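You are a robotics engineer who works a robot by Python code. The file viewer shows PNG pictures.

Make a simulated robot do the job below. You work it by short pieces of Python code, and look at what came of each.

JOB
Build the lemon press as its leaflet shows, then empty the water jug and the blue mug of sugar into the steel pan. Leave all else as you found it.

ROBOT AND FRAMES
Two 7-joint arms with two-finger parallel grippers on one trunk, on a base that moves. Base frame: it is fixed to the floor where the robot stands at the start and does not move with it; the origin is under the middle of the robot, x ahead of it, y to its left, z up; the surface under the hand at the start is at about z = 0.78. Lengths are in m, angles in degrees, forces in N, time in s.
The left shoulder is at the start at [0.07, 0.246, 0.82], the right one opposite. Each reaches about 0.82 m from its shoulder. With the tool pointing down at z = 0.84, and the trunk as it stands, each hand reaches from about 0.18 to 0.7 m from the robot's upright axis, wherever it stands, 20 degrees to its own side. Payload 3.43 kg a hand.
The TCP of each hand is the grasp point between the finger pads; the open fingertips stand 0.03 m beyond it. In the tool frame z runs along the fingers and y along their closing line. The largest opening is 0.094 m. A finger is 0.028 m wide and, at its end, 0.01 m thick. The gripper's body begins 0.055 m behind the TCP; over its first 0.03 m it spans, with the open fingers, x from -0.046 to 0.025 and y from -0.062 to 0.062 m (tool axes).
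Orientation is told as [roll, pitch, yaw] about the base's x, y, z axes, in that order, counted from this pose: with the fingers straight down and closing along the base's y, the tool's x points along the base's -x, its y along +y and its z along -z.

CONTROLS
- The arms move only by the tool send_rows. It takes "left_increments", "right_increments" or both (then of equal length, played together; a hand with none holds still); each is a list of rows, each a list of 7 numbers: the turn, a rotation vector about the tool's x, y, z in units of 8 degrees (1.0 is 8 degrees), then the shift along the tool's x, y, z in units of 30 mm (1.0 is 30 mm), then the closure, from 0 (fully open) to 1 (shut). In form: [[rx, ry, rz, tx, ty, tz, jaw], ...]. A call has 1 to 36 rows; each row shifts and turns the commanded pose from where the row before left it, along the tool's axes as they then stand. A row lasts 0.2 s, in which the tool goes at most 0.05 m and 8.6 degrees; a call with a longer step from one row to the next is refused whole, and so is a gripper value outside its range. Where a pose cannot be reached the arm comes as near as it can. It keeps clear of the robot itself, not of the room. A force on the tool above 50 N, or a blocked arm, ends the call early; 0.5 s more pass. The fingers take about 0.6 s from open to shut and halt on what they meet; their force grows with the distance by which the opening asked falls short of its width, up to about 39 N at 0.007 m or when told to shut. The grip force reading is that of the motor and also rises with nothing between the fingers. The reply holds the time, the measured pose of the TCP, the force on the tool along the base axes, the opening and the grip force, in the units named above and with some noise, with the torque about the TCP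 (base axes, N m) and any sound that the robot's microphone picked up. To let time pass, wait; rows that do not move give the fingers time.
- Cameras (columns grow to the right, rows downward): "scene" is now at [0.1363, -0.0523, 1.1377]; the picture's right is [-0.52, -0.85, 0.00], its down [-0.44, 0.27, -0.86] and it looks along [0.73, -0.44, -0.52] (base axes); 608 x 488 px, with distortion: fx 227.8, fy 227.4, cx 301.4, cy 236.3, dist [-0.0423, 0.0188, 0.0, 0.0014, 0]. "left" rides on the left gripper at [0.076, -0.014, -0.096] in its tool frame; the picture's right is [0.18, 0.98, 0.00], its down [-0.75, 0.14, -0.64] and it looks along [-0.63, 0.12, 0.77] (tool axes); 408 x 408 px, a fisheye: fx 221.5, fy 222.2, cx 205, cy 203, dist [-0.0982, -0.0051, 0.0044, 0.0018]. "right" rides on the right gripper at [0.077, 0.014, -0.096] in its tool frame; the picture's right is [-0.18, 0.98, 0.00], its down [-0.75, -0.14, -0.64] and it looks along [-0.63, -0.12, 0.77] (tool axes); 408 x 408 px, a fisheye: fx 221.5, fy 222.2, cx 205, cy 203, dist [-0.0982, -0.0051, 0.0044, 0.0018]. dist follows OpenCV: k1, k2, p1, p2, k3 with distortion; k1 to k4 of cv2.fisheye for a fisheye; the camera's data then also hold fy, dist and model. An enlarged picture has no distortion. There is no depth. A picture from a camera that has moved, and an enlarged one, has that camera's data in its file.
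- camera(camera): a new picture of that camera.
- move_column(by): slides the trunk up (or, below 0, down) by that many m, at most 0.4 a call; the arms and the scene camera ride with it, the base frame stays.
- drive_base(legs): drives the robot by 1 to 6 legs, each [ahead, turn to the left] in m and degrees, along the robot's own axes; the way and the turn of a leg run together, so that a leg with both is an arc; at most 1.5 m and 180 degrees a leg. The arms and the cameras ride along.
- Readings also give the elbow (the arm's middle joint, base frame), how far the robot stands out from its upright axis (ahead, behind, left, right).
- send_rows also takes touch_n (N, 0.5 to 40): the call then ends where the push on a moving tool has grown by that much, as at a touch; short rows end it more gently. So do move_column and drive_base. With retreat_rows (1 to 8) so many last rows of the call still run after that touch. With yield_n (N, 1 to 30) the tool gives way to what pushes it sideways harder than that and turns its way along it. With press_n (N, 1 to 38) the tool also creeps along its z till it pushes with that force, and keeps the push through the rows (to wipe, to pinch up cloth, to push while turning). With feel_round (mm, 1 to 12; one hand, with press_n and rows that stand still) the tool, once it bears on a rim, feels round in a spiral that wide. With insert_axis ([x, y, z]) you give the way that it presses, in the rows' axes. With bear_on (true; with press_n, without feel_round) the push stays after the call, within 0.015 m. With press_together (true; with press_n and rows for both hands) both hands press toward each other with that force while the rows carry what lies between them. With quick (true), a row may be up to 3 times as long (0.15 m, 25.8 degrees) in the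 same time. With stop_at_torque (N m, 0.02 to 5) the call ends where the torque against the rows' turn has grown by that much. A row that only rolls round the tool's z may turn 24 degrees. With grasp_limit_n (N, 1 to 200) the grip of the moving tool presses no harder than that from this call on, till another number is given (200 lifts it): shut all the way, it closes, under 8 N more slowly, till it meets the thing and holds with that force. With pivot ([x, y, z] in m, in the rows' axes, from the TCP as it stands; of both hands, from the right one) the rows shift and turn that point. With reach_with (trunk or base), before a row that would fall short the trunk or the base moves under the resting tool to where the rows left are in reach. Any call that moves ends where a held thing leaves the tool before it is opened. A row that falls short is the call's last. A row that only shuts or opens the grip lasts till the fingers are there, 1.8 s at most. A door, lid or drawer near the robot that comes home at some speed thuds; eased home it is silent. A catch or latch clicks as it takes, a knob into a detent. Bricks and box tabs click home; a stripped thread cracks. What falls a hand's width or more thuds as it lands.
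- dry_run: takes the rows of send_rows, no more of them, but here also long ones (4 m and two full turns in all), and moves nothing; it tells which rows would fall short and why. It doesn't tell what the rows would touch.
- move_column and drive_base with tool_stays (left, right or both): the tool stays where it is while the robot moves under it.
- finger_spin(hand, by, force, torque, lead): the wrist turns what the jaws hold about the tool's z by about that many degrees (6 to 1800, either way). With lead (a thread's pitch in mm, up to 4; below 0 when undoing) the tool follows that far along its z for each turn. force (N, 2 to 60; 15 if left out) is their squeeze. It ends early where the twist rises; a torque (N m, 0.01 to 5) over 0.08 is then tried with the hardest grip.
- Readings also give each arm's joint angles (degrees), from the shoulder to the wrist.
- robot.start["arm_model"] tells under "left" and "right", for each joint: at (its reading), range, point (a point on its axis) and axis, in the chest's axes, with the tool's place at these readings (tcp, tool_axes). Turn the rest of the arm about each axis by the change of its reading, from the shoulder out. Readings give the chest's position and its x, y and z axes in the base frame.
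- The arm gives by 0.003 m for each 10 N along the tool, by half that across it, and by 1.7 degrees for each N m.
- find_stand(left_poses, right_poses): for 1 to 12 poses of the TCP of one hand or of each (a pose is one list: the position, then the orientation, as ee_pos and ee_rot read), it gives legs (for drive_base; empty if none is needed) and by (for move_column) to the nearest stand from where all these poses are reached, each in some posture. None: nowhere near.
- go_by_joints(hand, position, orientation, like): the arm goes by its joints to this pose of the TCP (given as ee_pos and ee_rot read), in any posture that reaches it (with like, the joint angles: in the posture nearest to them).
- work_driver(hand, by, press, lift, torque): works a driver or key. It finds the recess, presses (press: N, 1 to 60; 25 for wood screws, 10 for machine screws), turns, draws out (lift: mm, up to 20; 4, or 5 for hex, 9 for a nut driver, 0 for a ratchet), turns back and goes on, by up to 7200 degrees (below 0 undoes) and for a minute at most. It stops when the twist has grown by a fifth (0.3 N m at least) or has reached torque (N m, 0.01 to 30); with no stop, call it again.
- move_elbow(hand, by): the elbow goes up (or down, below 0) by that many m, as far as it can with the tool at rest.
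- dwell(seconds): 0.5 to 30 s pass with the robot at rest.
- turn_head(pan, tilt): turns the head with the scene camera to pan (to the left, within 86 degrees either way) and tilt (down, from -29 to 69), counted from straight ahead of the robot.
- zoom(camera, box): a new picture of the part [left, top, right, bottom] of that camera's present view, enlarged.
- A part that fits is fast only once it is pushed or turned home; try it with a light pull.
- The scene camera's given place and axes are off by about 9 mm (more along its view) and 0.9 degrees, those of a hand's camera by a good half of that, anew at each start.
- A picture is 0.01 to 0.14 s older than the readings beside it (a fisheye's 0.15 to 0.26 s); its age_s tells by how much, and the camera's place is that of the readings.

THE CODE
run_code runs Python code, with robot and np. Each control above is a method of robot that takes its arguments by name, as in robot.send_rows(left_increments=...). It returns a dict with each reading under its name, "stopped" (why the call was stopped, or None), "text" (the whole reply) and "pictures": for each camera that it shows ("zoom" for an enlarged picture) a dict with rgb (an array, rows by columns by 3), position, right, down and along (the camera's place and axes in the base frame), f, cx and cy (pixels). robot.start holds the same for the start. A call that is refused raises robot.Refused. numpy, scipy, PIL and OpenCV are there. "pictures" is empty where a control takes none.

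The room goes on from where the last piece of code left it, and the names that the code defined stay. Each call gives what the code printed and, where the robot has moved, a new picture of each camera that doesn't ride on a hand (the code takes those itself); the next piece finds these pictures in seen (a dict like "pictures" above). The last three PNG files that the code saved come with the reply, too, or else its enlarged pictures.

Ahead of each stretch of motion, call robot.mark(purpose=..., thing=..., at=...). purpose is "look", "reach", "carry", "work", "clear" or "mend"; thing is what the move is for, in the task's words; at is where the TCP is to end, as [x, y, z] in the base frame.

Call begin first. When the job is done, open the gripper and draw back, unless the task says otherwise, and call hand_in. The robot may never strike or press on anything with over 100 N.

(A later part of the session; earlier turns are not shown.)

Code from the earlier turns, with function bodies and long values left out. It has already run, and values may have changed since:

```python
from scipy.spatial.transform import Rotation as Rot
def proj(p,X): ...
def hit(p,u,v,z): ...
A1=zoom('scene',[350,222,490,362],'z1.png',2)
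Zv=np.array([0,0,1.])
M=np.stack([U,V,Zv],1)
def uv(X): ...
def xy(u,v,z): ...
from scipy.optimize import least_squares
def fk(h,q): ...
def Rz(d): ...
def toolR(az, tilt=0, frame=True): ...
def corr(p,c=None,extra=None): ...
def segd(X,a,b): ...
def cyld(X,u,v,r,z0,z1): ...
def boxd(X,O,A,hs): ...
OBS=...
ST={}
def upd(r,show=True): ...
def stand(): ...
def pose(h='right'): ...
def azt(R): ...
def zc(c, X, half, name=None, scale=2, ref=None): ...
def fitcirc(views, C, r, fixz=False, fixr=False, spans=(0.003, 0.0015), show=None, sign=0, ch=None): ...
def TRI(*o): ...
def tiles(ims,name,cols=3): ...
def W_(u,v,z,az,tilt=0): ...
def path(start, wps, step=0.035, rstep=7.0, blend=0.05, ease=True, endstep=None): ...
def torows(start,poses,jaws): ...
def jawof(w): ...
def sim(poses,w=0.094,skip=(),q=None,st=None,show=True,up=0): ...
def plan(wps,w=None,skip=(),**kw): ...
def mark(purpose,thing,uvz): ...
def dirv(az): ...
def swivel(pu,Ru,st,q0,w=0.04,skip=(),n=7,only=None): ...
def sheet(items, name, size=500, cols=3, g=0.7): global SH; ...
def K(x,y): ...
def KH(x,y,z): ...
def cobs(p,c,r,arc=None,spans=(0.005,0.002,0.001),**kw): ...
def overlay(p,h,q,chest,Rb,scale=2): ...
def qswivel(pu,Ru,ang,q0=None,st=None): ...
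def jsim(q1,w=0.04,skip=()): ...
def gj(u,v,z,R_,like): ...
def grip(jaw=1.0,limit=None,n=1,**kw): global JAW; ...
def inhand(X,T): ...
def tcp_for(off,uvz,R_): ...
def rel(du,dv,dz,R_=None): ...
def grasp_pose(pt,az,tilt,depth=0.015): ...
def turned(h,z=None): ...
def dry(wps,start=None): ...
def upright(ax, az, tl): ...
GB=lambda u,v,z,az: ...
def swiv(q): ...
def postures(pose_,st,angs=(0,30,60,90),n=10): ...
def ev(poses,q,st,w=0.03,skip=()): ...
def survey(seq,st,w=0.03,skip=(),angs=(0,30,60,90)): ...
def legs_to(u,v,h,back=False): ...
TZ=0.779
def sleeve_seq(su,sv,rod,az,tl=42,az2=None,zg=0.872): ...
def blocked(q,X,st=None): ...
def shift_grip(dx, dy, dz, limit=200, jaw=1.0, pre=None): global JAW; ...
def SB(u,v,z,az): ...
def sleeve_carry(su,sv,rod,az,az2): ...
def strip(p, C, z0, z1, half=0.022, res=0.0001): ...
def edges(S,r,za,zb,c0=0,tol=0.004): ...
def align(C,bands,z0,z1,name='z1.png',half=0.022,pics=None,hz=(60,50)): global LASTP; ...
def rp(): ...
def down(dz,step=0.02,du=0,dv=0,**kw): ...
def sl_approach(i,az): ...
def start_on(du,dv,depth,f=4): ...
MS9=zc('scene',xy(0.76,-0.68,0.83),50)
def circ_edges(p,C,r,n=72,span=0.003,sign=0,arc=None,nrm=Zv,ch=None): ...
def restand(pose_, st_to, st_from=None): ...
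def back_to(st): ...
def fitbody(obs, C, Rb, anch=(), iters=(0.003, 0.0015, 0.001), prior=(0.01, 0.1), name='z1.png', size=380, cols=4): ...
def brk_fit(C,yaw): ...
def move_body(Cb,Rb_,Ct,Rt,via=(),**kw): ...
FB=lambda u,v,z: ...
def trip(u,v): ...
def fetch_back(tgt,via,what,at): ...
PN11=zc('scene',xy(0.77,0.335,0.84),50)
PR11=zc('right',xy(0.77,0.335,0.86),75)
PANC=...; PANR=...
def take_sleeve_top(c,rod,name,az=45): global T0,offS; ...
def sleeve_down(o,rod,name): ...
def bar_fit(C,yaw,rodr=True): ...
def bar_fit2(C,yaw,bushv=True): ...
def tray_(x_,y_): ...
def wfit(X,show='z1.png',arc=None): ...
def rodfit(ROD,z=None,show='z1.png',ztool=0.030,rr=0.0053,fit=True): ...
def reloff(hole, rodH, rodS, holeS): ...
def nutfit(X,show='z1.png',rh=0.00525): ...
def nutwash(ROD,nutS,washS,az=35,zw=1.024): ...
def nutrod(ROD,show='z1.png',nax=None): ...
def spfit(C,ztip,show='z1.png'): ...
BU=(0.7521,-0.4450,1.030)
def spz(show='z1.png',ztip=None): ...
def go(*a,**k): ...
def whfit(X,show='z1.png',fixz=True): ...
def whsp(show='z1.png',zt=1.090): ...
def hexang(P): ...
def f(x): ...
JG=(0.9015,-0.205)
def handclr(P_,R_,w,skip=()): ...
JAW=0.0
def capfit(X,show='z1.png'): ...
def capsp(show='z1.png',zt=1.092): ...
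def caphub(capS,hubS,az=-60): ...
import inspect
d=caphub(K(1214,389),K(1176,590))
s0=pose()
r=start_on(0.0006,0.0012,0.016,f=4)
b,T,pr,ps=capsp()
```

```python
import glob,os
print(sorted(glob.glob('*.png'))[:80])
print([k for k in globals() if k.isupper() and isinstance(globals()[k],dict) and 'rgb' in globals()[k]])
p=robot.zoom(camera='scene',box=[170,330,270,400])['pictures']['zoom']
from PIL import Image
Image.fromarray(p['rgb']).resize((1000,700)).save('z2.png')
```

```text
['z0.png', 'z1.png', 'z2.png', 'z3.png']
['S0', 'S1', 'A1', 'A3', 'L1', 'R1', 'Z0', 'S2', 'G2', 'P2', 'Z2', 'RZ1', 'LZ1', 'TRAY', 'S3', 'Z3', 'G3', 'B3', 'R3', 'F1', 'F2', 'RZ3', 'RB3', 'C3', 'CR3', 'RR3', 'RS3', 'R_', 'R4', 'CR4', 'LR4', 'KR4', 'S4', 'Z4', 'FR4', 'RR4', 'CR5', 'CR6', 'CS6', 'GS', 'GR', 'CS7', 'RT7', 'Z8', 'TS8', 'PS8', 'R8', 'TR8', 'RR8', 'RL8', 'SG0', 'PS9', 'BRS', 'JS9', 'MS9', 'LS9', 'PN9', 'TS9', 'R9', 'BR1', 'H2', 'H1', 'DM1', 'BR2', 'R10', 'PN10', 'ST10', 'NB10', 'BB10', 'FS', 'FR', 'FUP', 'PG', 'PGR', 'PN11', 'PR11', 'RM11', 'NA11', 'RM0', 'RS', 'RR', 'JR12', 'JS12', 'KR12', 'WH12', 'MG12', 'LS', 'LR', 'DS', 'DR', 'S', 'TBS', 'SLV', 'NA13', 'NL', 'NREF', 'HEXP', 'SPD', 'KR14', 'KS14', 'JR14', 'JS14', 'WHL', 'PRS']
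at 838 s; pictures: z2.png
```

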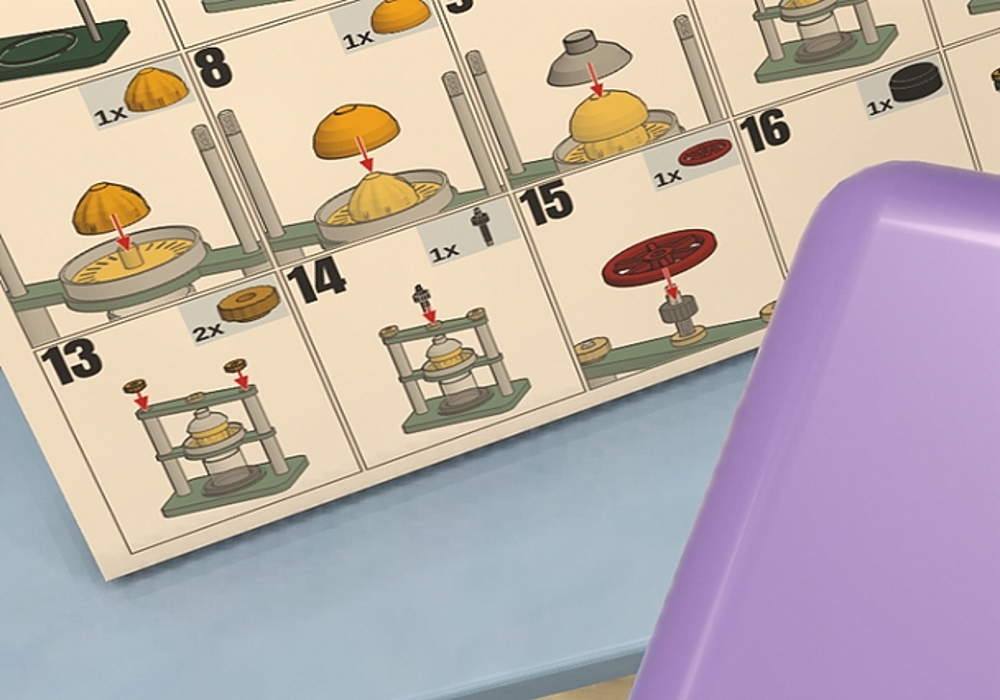

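```python
names=['Z0','Z2','Z3','LS9','LZ1','RZ1']
for n in names: print(n,globals()[n]['rgb'].shape)
tiles([np.array(Image.fromarray(globals()[n]['rgb']).resize((640,514))) for n in names],'z2.png',3)
```

```text
Z0 (486, 608, 3)
Z2 (486, 608, 3)
Z3 (486, 608, 3)
LS9 (486, 608, 3)
LZ1 (408, 408, 3)
RZ1 (408, 408, 3)
at 838 s; pictures: z2.png
```

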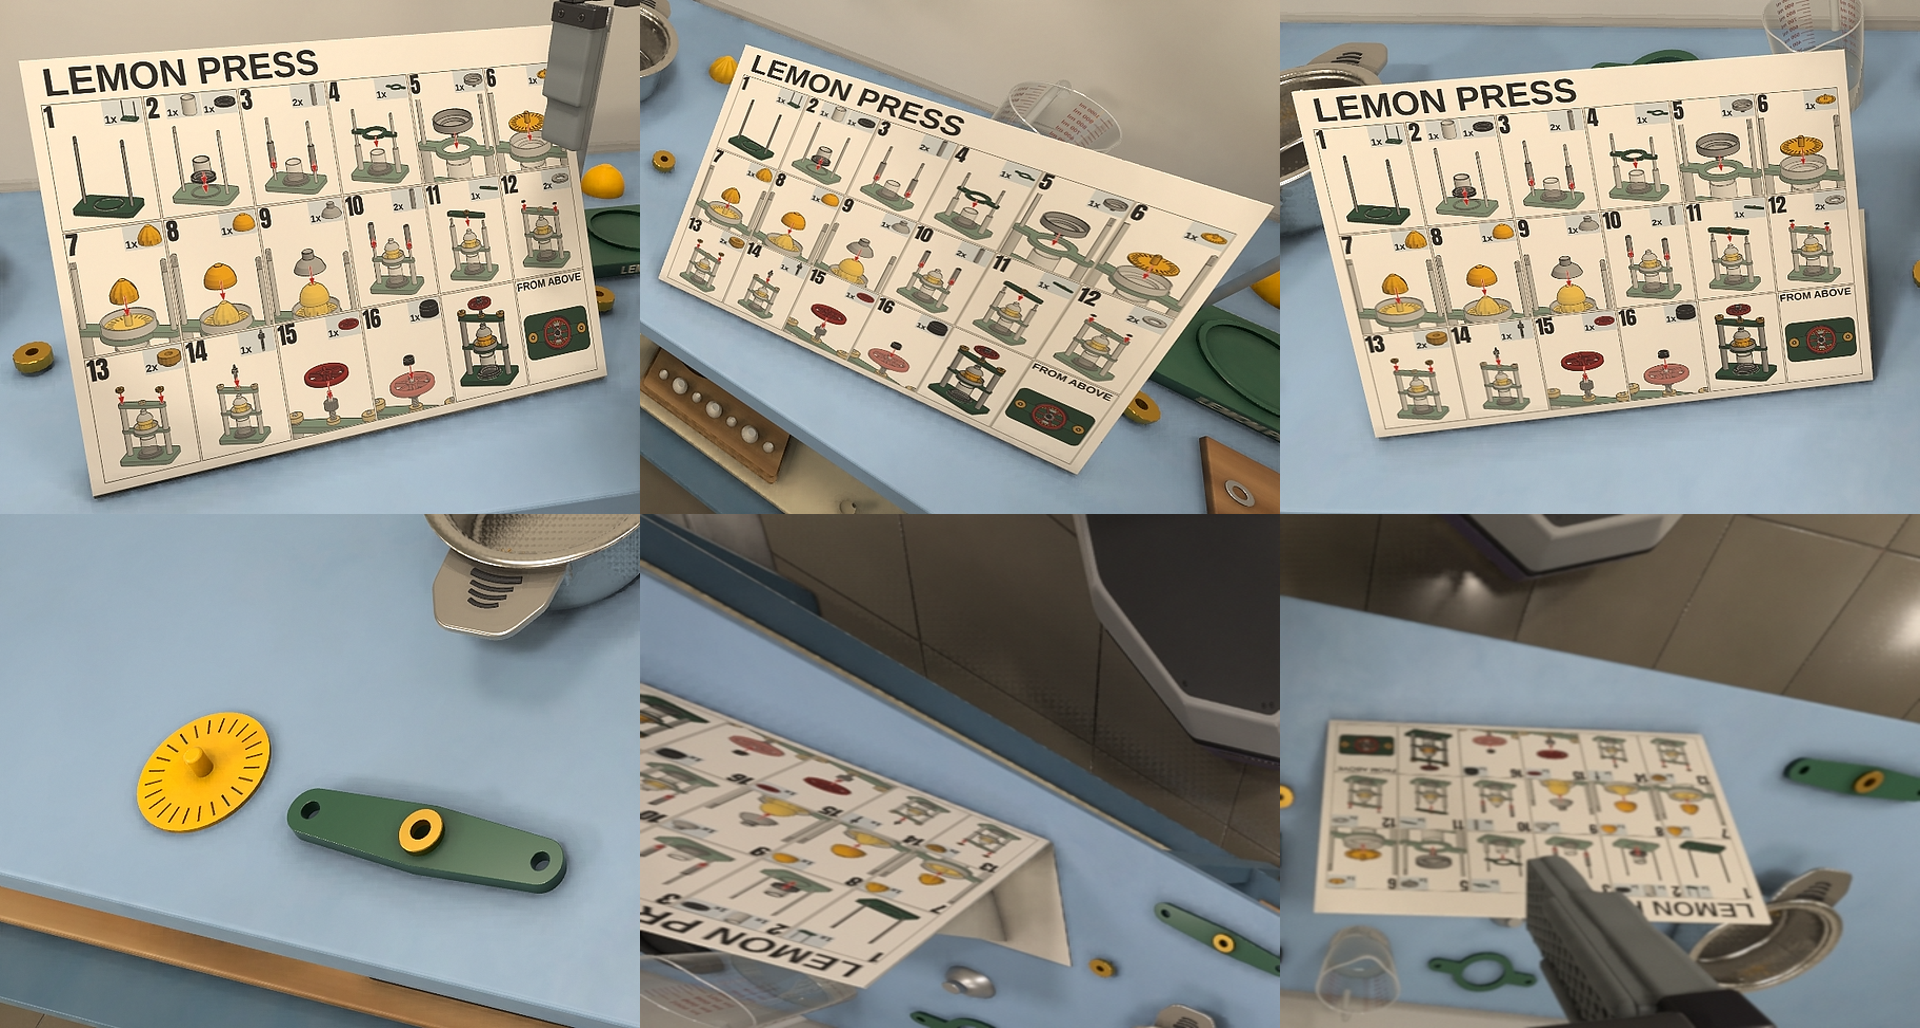

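```python
mark('work','black cap',(0.7533,-0.4458,1.114))
r=robot.send_rows(right_increments=[[0,0,0,0,0,0,1.0]]*8,grasp_limit_n=200,press_n=25); upd(r)
print([l for l in r['text'].split('\n') if not l.startswith('left')][-8:])
b,T,pr,ps=capsp()
```

```text
t 840.0 uvz [ 0.7528 -0.4462  1.1122] az,tilt,roll [-59.8   0.4   0.2] F [ 2.  -0.5 22.8] T [ 0.06 -0.03 -0.02] w 0.0213 g 38.1
   q [154.9, 27.4, -97.6, 107.3, 53.2, -63.6, 22.6] elbow [ 0.574 -0.224  1.475] stand [ 0.13  -0.212 65.976  1.254]
   > right joints allow a turn about the tool's z of: [160.0, -200.0]
   > heard: snap
   > stops so far: 1, the hardest at 60 N
['trunk travel left (down, up): [-0.834, 0.006]', 'robot x, y, heading: [0.0487, -0.2461, 44.9]', 'stands out: [0.588, 0.272, 0.45, 0.71]', 'chest position: [0.0456, -0.2448, 1.2539]', 'chest axes: [[0.7074, 0.7068, 0.0001], [-0.7068, 0.7074, -0.0028], [-0.002, 0.0019, 1.0]]', 'head pan, tilt: [-80.0, 44.0]', 'heard: snap', 'stops so far: 1, the hardest at 60 N']
cap top [ 0.7524 -0.4442  1.0925]
at 840 s; pictures: scene, z1.png
```

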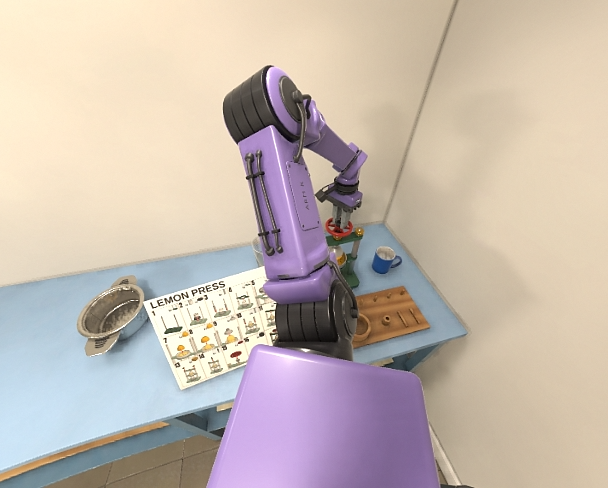

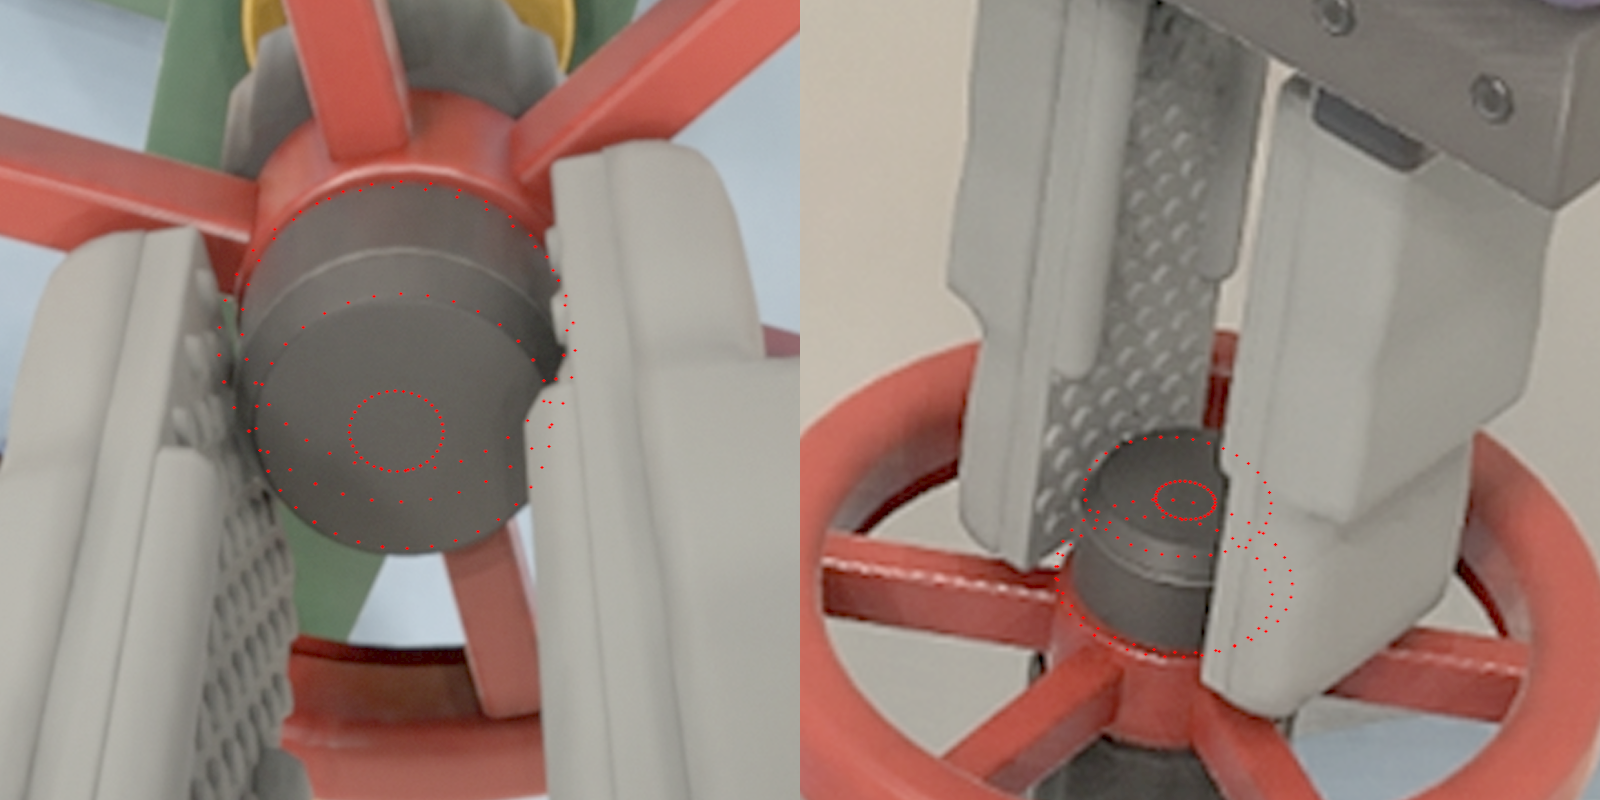

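```python
r=robot.camera(camera='right'); print({k:r[k] for k in r if k.startswith('right_') and 'joint' not in k})
```

```text
{}
at 840 s; pictures: none, as the robot has not moved
```

```python
mark('work','black cap',(0.753,-0.446,1.115))
r=robot.send_rows(right_increments=[[0,0,0,0,0,-0.001/0.03,1.0]]*4,touch_n=5); upd(r)
b,T,pr,ps=capsp()
```

```text
t 841.3 uvz [ 0.7531 -0.4461  1.1121] az,tilt,roll [-59.8   0.2   0.2] F [-0.1  0.1  4.3] T [-0.    0.03 -0.03] w 0.0216 g 36.6
   q [154.9, 27.0, -97.6, 107.7, 52.9, -63.6, 22.8] elbow [ 0.572 -0.221  1.477] stand [ 0.134 -0.214 65.976  1.254]
   STOPPED: stopped in row 4 (right hand): the force on the tool changed by as much as was asked; the commanded pose now lies on the row's line, as far along as the tool got
   > right joints allow a turn about the tool's z of: [150.0, -200.0]
   > stops so far: 1, the hardest at 60 N
   > stopped in row 4 (right hand): the force on the tool changed by as much as was asked; the commanded pose now lies on the row's line, as far along as the tool got
cap top [ 0.752  -0.445   1.0929]
at 841 s; pictures: scene, z1.png
```

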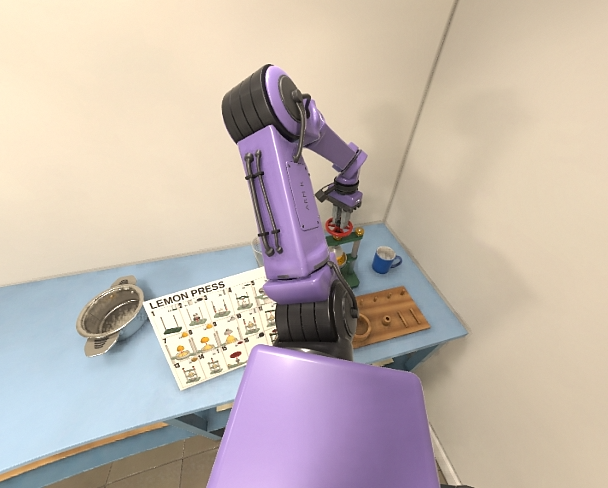

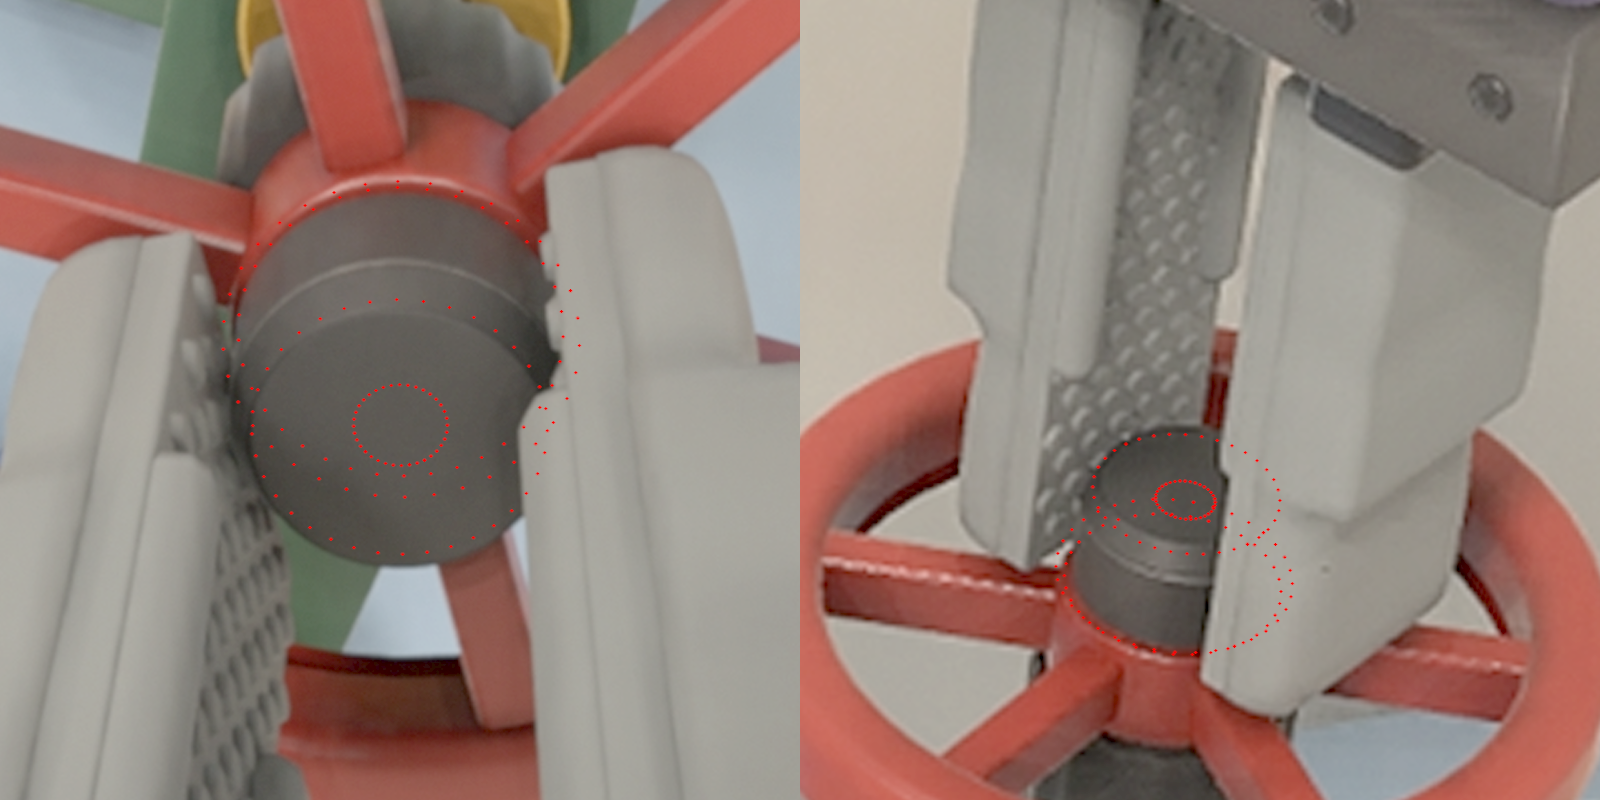

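```python
r=robot.send_rows(right_increments=[[0,0,0,0,0,-0.0006/0.03,1.0]]*5+[[0,0,0,0,0,0,1.0]]*3,touch_n=8); upd(r)
b,T,pr,ps=capsp()
```

```text
t 843.0 uvz [ 0.7532 -0.4462  1.1122] az,tilt,roll [-59.9   0.1   0. ] F [-2.4  0.1 -4.1] T [ 0.01  0.04 -0.05] w 0.0216 g 37.5
   q [155.0, 26.9, -97.6, 107.7, 52.8, -63.8, 22.9] elbow [ 0.57  -0.226  1.476] stand [ 0.134 -0.215 65.976  1.254]
   > right joints allow a turn about the tool's z of: [150.0, -200.0]
   > stops so far: 1, the hardest at 60 N
cap top [ 0.753  -0.4453  1.0936]
at 843 s; pictures: scene, z1.png
```

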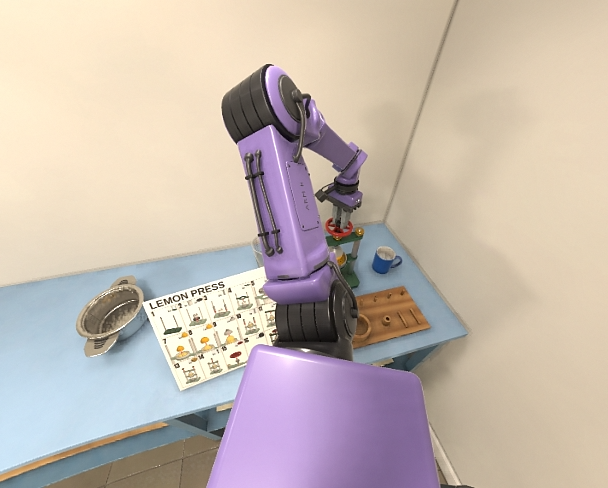

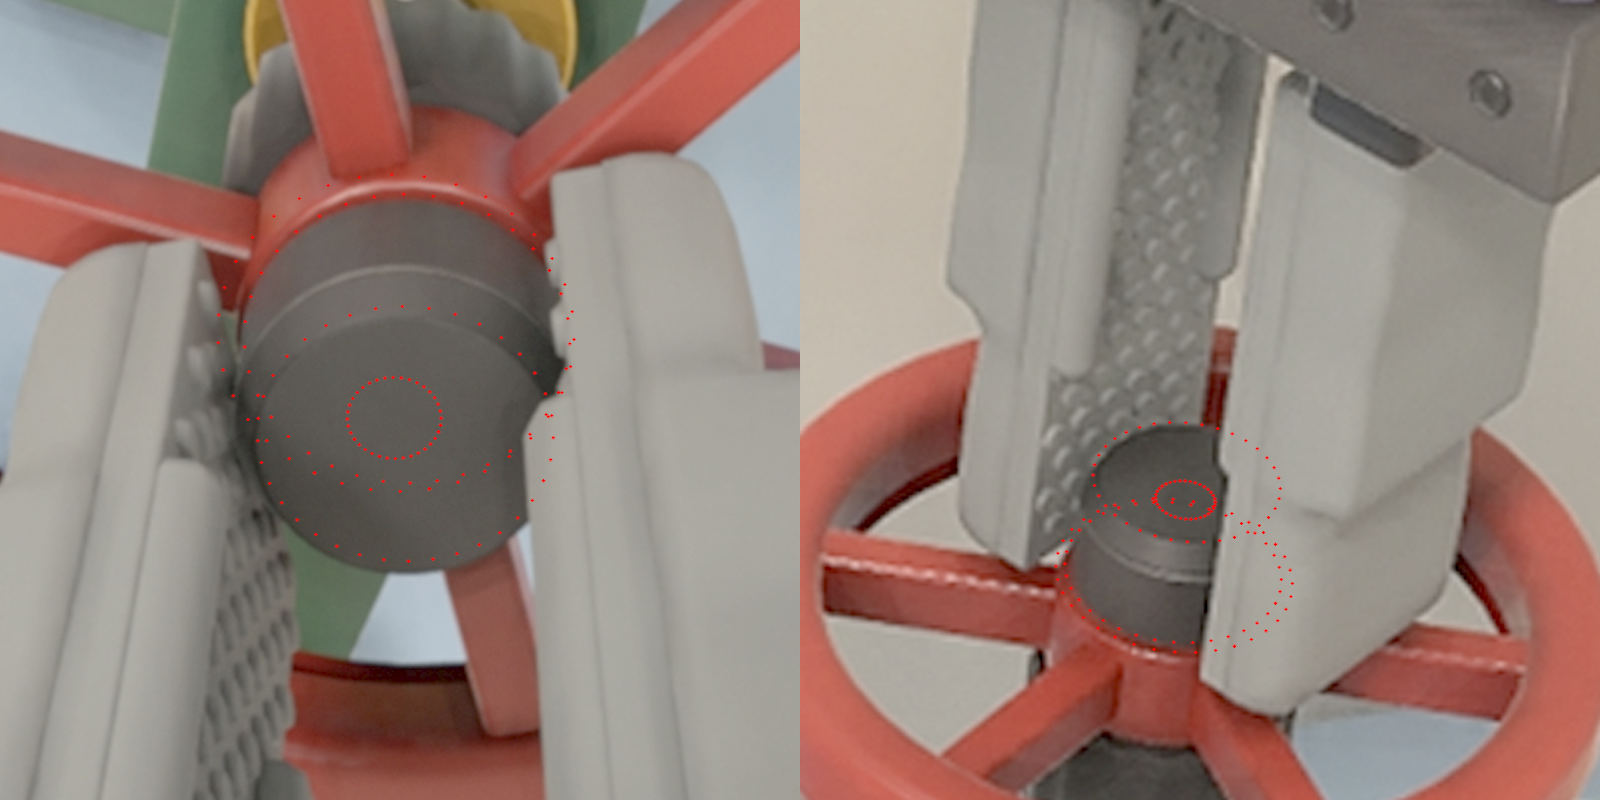

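```python
names=['JR14','JS14','JR12','MS9','MG12','PRS','PN11','PR11','JS9']
tiles([np.array(Image.fromarray(globals()[n]['rgb']).resize((640,int(640*globals()[n]['rgb'].shape[0]/globals()[n]['rgb'].shape[1])))).copy()[:514] if globals()[n]['rgb'].shape[0]!=408 else np.pad(np.array(Image.fromarray(globals()[n]['rgb']).resize((511,511))),((0,0),(0,129),(0,0))) for n in names],'z2.png',3)
```

```text
at 843 s; pictures: z2.png
```

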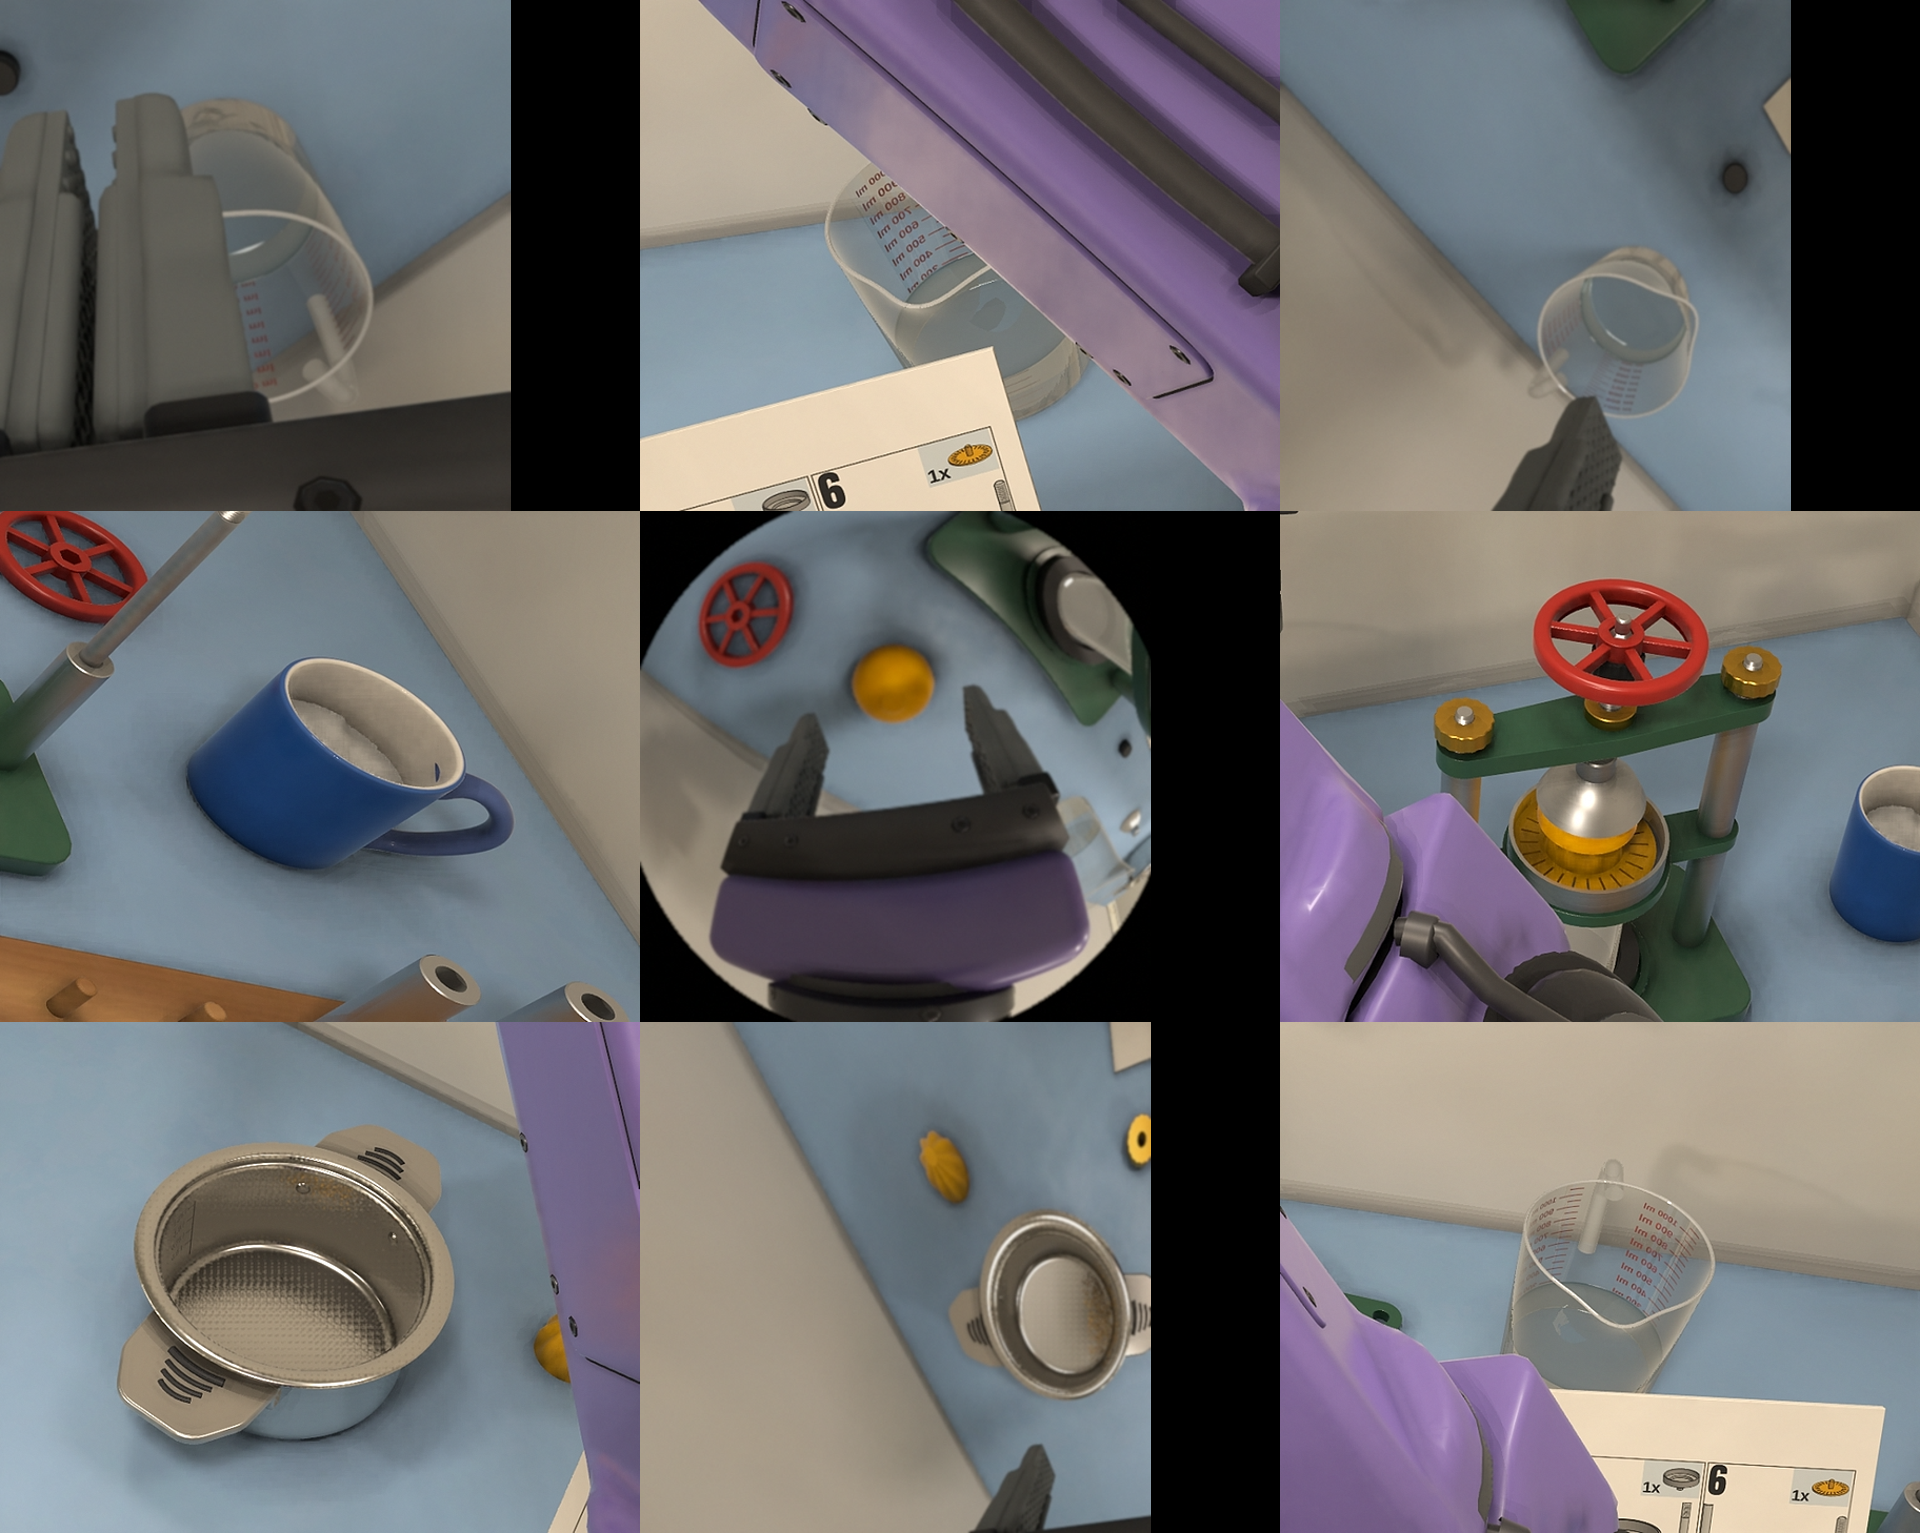

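```python
PN15=zc('scene',xy(0.754,0.345,0.84),55); MG15=zc('scene',xy(0.755,-0.68,0.83),26)
sheet([(PN15,(0.754,0.345,0.84),0.17,[(0.754,0.345,0.87,0.098),(0.754,0.345,0.87,0.078)]),(PN11,(0.754,0.345,0.84),0.17,[(0.754,0.345,0.87,0.098),(0.754,0.345,0.87,0.078)]),(PR11,(0.754,0.345,0.84),0.17,[(0.754,0.345,0.87,0.098),(0.754,0.345,0.87,0.078)]),
(MG15,(0.755,-0.68,0.83),0.085,[(0.755,-0.672,0.875,0.04),(0.755,-0.672,TZ,0.04)]),(MS9,(0.755,-0.68,0.83),0.085,[(0.755,-0.672,0.875,0.04),(0.755,-0.672,TZ,0.04)]),(A1,(0.755,-0.68,0.83),0.085,[(0.755,-0.672,0.875,0.04),(0.755,-0.672,TZ,0.04)])],'z1.png',size=620,cols=3,g=0.8)
for p in (PN15,PN11,PR11,MG15,MS9,A1): print(p['cam'],uv(p['position']).round(3))
print(fk('right',np.array(ST['right_joint angles']))[2].round(3))
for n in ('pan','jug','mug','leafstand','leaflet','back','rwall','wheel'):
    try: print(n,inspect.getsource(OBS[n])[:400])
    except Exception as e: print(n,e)
```

```text
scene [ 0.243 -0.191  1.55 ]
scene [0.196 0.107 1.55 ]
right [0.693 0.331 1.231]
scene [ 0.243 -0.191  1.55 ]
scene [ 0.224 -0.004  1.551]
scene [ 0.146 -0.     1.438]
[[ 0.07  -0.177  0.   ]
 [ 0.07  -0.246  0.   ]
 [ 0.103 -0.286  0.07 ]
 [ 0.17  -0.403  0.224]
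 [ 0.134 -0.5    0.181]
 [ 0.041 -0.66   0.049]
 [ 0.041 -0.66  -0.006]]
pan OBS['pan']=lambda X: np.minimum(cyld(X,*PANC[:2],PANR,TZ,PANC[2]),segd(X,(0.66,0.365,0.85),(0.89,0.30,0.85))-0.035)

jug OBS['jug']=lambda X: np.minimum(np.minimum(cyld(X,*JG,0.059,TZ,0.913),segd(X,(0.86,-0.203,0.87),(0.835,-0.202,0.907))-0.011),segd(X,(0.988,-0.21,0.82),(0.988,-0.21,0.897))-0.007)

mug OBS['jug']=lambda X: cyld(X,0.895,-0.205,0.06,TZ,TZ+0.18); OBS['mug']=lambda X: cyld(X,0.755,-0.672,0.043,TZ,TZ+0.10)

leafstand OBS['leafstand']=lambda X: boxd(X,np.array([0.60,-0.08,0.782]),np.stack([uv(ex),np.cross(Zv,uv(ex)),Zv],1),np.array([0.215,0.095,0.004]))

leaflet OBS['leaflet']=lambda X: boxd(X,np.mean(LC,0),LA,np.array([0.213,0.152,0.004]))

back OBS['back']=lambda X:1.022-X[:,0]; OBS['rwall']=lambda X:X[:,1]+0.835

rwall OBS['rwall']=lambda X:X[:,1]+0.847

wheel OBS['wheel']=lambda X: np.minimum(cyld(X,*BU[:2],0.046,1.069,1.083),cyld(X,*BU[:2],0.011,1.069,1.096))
at 843 s; pictures: z1.png
```

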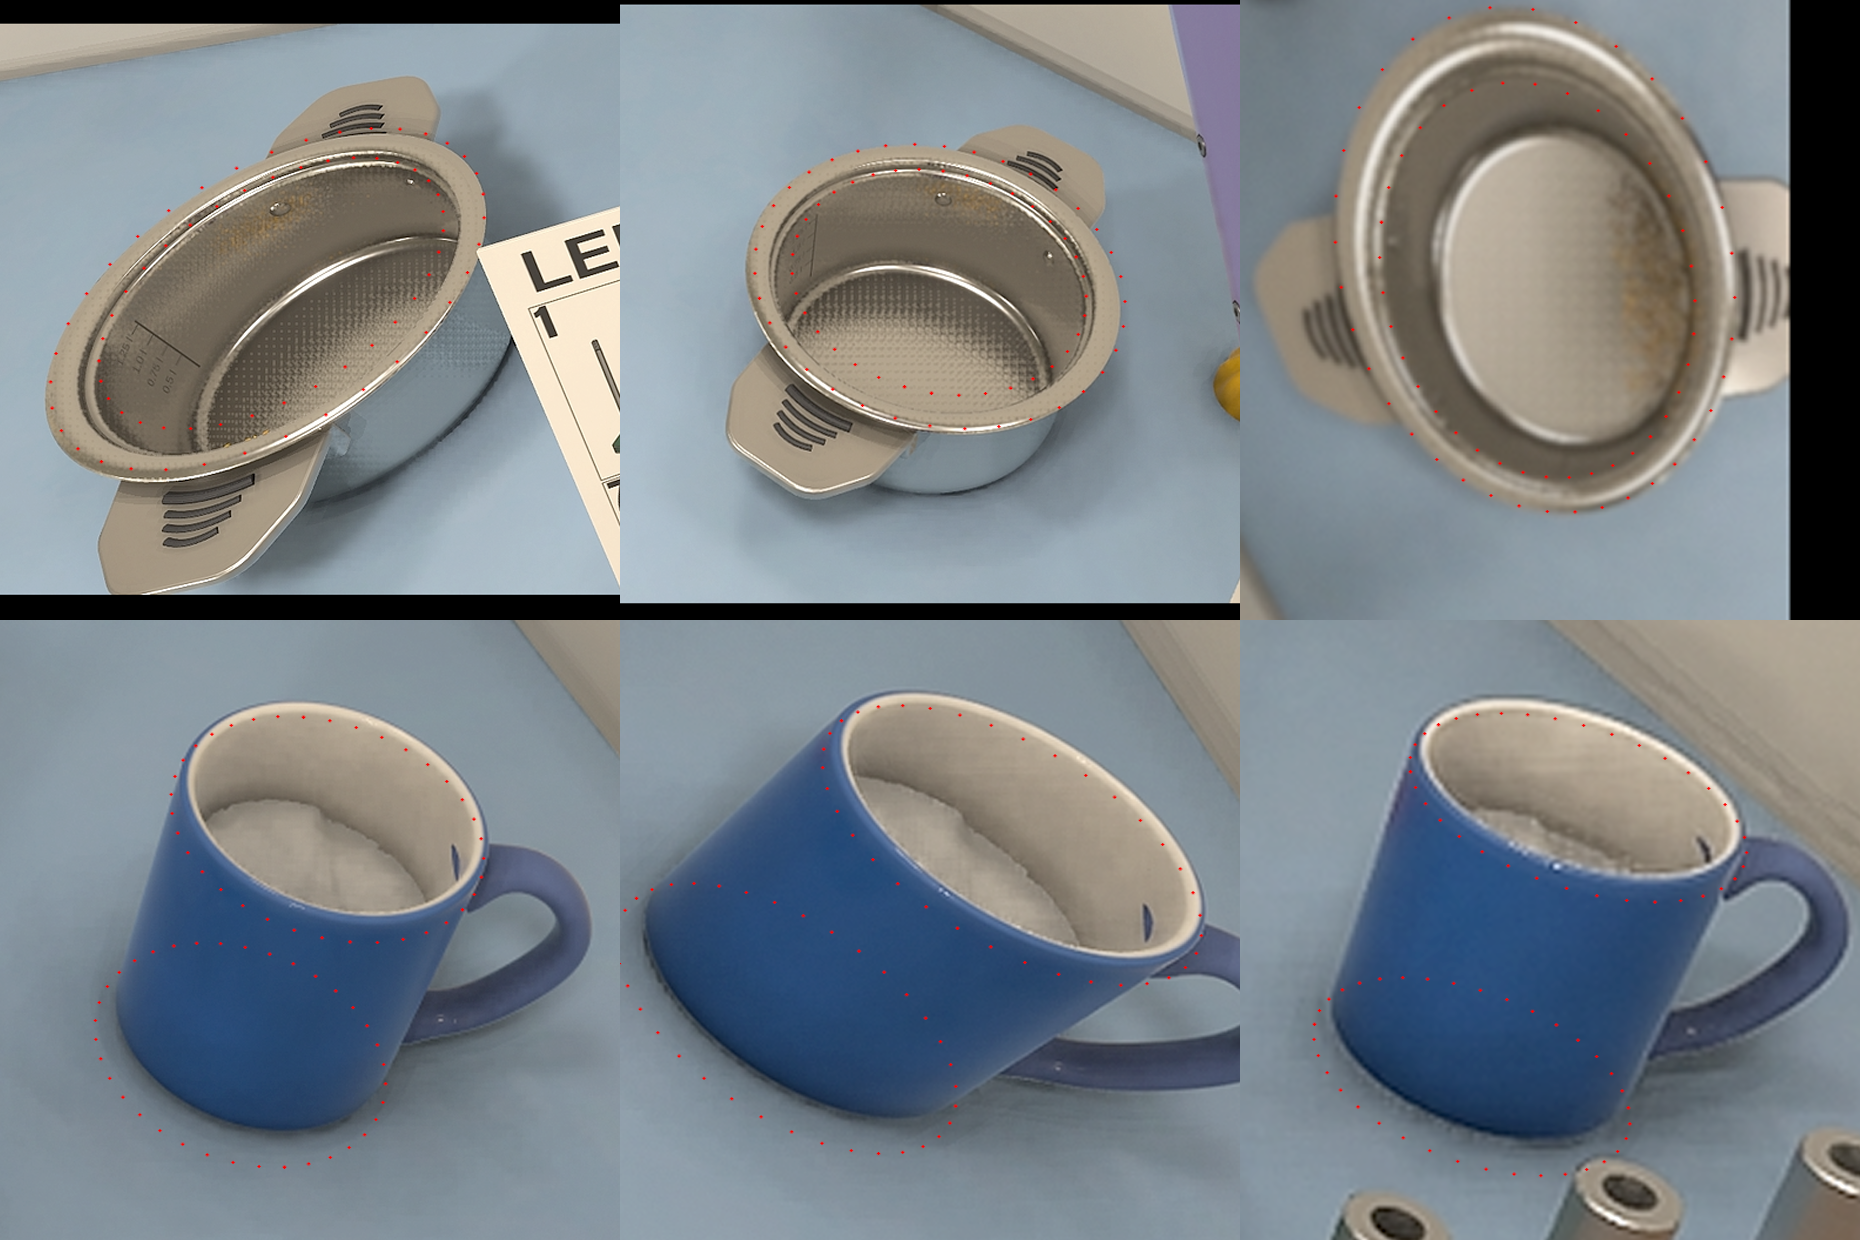

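```python
def fitmug(base,rim,x0=(0.76,-0.675,0.036,0.039,0.876)):
    def pts(cl,z): return np.array([uv(hit(corr(p),a,b,z)) for p,a,b in cl])
    def f(x):
        A=pts(base,TZ+0.003); B=pts(rim,x[4])
        return np.r_[np.hypot(A[:,0]-x[0],A[:,1]-x[1])-x[2],np.hypot(B[:,0]-x[0],B[:,1]-x[1])-x[3]]
    s=least_squares(f,x0,x_scale=0.001); print(s.x.round(4),(s.fun*1e3).round(1)); return s.x
fitmug([K(*a) for a in [(117,1000),(120,1030),(135,1063),(165,1095),(210,1120),(260,1131),(300,1130),(340,1115),(370,1088)]],[K(*a) for a in [(183,790),(190,750),(220,717),(280,701),(340,708),(400,735),(450,773),(480,815),(488,850),(470,895),(420,922),(350,925),(280,908),(220,868)]])
fitmug([K(*a) for a in [(645,925),(660,980),(720,1047),(800,1098),(880,1117),(935,1106)]],[K(*a) for a in [(835,730),(860,700),(910,690),(1000,712),(1100,765),(1180,845),(1206,915),(1180,958),(1120,968),(1020,947),(920,885),(850,805)]])
fitmug([K(*a) for a in [(1331,1005),(1350,1055),(1420,1108),(1500,1135),(1560,1138),(1610,1118)]],[K(*a) for a in [(1415,745),(1440,712),(1510,697),(1600,710),(1690,755),(1745,825),(1730,870),(1660,887),(1560,875),(1460,820)]])
for p,a,b in (K(590,925),K(540,850),K(430,1035)): print(uv(hit(corr(p),a,b,0.84)).round(3))
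print(TRI(K(456,860),K(1146,922),K(1704,848)))
print(TRI(K(441,1021),K(1678,1031)))
fitcirc([PN11,PR11],(0.754,0.345,0.87),0.098,spans=(0.005,0.003,0.002))
fitcirc([PN11,PR11,(PN15,[(0,250)])],(0.754,0.345,0.87),0.098,spans=(0.005,0.003,0.002))
print(PANC,PANR)
```

```text
[ 0.7591 -0.6756  0.0357  0.0397  0.875 ] [ 0.3  0.   0.3  0.5  0.3 -0.4 -0.5 -0.7  0.2 -1.6 -0.7  0.8  1.2  0.6 -1.1 -1.1 -0.1  0.6  1.   0.6 -0.2  0.3 -0.2]
[ 0.7601 -0.6759  0.0361  0.0402  0.8748] [ 0.1  0.4 -0.2  0.1 -0.5  0.2 -1.  -0.3  0.5  0.1  0.6 -0.  -0.3 -0.4 -0.5  1.4  0.6 -0.7]
[ 0.7616 -0.678   0.0371  0.0408  0.8742] [ 0.3  0.4  0.1 -0.2 -0.3 -0.4 -1.3 -1.1  0.1  1.7  0.3 -1.1 -0.2 -0.   2.  -0.3]
[ 0.732 -0.748  0.84 ]
[ 0.759 -0.749  0.84 ]
[ 0.708 -0.686  0.84 ]
(array([ 0.7466, -0.7092,  0.8611]), array([0.0005, 0.0005, 0.0004]))
(array([ 0.7372, -0.7168,  0.8026]), array([0.0013, 0.0013]))
circle [0.7533 0.3481 0.8657] dia 0.1988 n [72, 58] med mm 0.44 inl 0.57
circle [0.7533 0.3483 0.8651] dia 0.1992 n [68, 57, 42] med mm 0.33 inl 0.62
[0.7502 0.3398 0.8693] 0.0925850717844852
at 843 s; pictures: none, as the robot has not moved
```

```python
PANC=np.array([0.753,0.347,0.867]); PANR=0.100
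OBS['pan']=lambda X: np.minimum(cyld(X,*PANC[:2],PANR,TZ,PANC[2]),segd(X,(0.645,0.378,0.83),(0.865,0.315,0.83))-0.04)
MG=np.array([0.760,-0.676]); 
def dirv(a): return np.array([np.cos(np.radians(a)),np.sin(np.radians(a)),0])
OBS['mug']=lambda X: np.minimum(cyld(X,*MG,0.040,TZ,0.875),np.min([segd(X,np.r_[MG,a[1]]+a[0]*dirv(-115),np.r_[MG,b_[1]]+b_[0]*dirv(-115)) for a,b_ in (((0.04,0.861),(0.062,0.862)),((0.062,0.862),(0.073,0.845)),((0.073,0.845),(0.04,0.803)))],0)-0.007)
OBS['tray']=lambda X: boxd(X,np.array([0.55,-0.555,0.80]),np.eye(3),np.array([0.085,0.17,0.02]))
def Ry(a): return Rot.from_euler('y',a,degrees=True).as_matrix()
def Rx(a): return Rot.from_euler('x',a,degrees=True).as_matrix()
aa=np.radians(np.arange(0,360,15))
JPTS=np.vstack([np.c_[r*np.cos(aa),r*np.sin(aa),np.full(len(aa),z)] for r,z in ((0.0576,0),(0.0555,-0.035),(0.054,-0.066),(0.052,-0.1),(0.05,-0.132))]+[[[0.075,0,0.005],[0.066,0,-0.012],[0.06,0,-0.025],[-0.095,0,-0.012],[-0.095,0,-0.055],[-0.095,0,-0.095]]])
MPTS=np.vstack([np.c_[r*np.cos(aa),r*np.sin(aa),np.full(len(aa),z)] for r,z in ((0.04,0),(0.039,-0.03),(0.038,-0.06),(0.037,-0.096))])
class Held:
    def __init__(s,C,Ro,tool,pts,lip):
        s.C0=np.array(C); s.R0=Ro; s.pts=pts; s.lip=np.array(lip); s.set(tool)
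    def set(s,tool,C=None,Ro=None):
        C=s.C0 if C is None else C; Ro=s.R0 if Ro is None else Ro
        s.p=Ro.T@(uv(tool[0])-C); s.R=Ro.T@M.T@tool[1]
    def tool(s,C,Ro): return (xy(*(np.array(C)+Ro@s.p)),M@Ro@s.R)
    def obj(s,tool): Ro=M.T@tool[1]@s.R.T; return uv(tool[0])-Ro@s.p,Ro
    def pour(s,th,phi,d,h):
        Ro=Rz(phi)@Ry(th); L=PANC-d*dirv(phi)+[0,0,h]; return s.tool(L-Ro@s.lip,Ro)
    def clr(s,poses,skip=()):
        w={}
        for i,t_ in enumerate(poses):
            C,Ro=s.obj(t_); X=s.pts@Ro.T+C
            for n,f in OBS.items():
                if n not in skip: w[n]=min(w.get(n,(9,0)),(round(float(f(X).min()),3),i))
        return sorted(w.items(),key=lambda t:t[1])[:4]
def jugtool(al=-50,depth=0.05,roll=3.3,C=None):
    C=np.r_[JG[:2],0.911] if C is None else C
    er=dirv(al); R_=toolR(al+90,0); Ru=M.T@R_
    ax=np.cross(Zv,er)  # tilt so that the top leans outward
    Ru=Rot.from_rotvec(np.radians(roll)*ax).as_matrix()@Ru
    rimp=C+er*0.0558
    return (xy(*(rimp+Ru[:,2]*(depth-0.03))),M@Ru)
JT=jugtool(); print(uv(JT[0]),azt(JT[1]),(M.T@JT[1])[:,2],handclr(*JT,0.03,skip=('jug',)))
JH=Held(np.r_[JG[:2],0.911],Rz(177),JT,JPTS,(0.075,0,0.005))
s=pose(); up=lambda t_,dz:(t_[0]+[0,0,dz],t_[1])
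seq=[up(s,0.055),up(JT,0.19),up(JT,0.08),JT]
ps=path(s,seq); qJ=sim(ps,0.035,skip=('jug','wheel','spindle')); print(ev(ps,np.array(ST['right_joint angles']),stand(),0.035,('jug','wheel','spindle'))[0])
```

```text
[ 0.9366 -0.2469  0.891 ] [40.  -0.   3.3] [-0.037   0.0441 -0.9983] (np.float64(0.022179454691666045), 'body', 'back')
sim n 23 err 0.000 q [114.  61. -28.  54.  28. -59. -31.] elbow [ 0.677 -0.239  1.284] [('body-back', 0.022, 16), ('cam-back', 0.033, 16), ('arm-back', 0.033, 16), ('fing-back', 0.052, 22)]
err 0.000 q6min 58 lim (14, 1) clr 0.022 body-back sw -28..-7
at 843 s; pictures: none, as the robot has not moved
```

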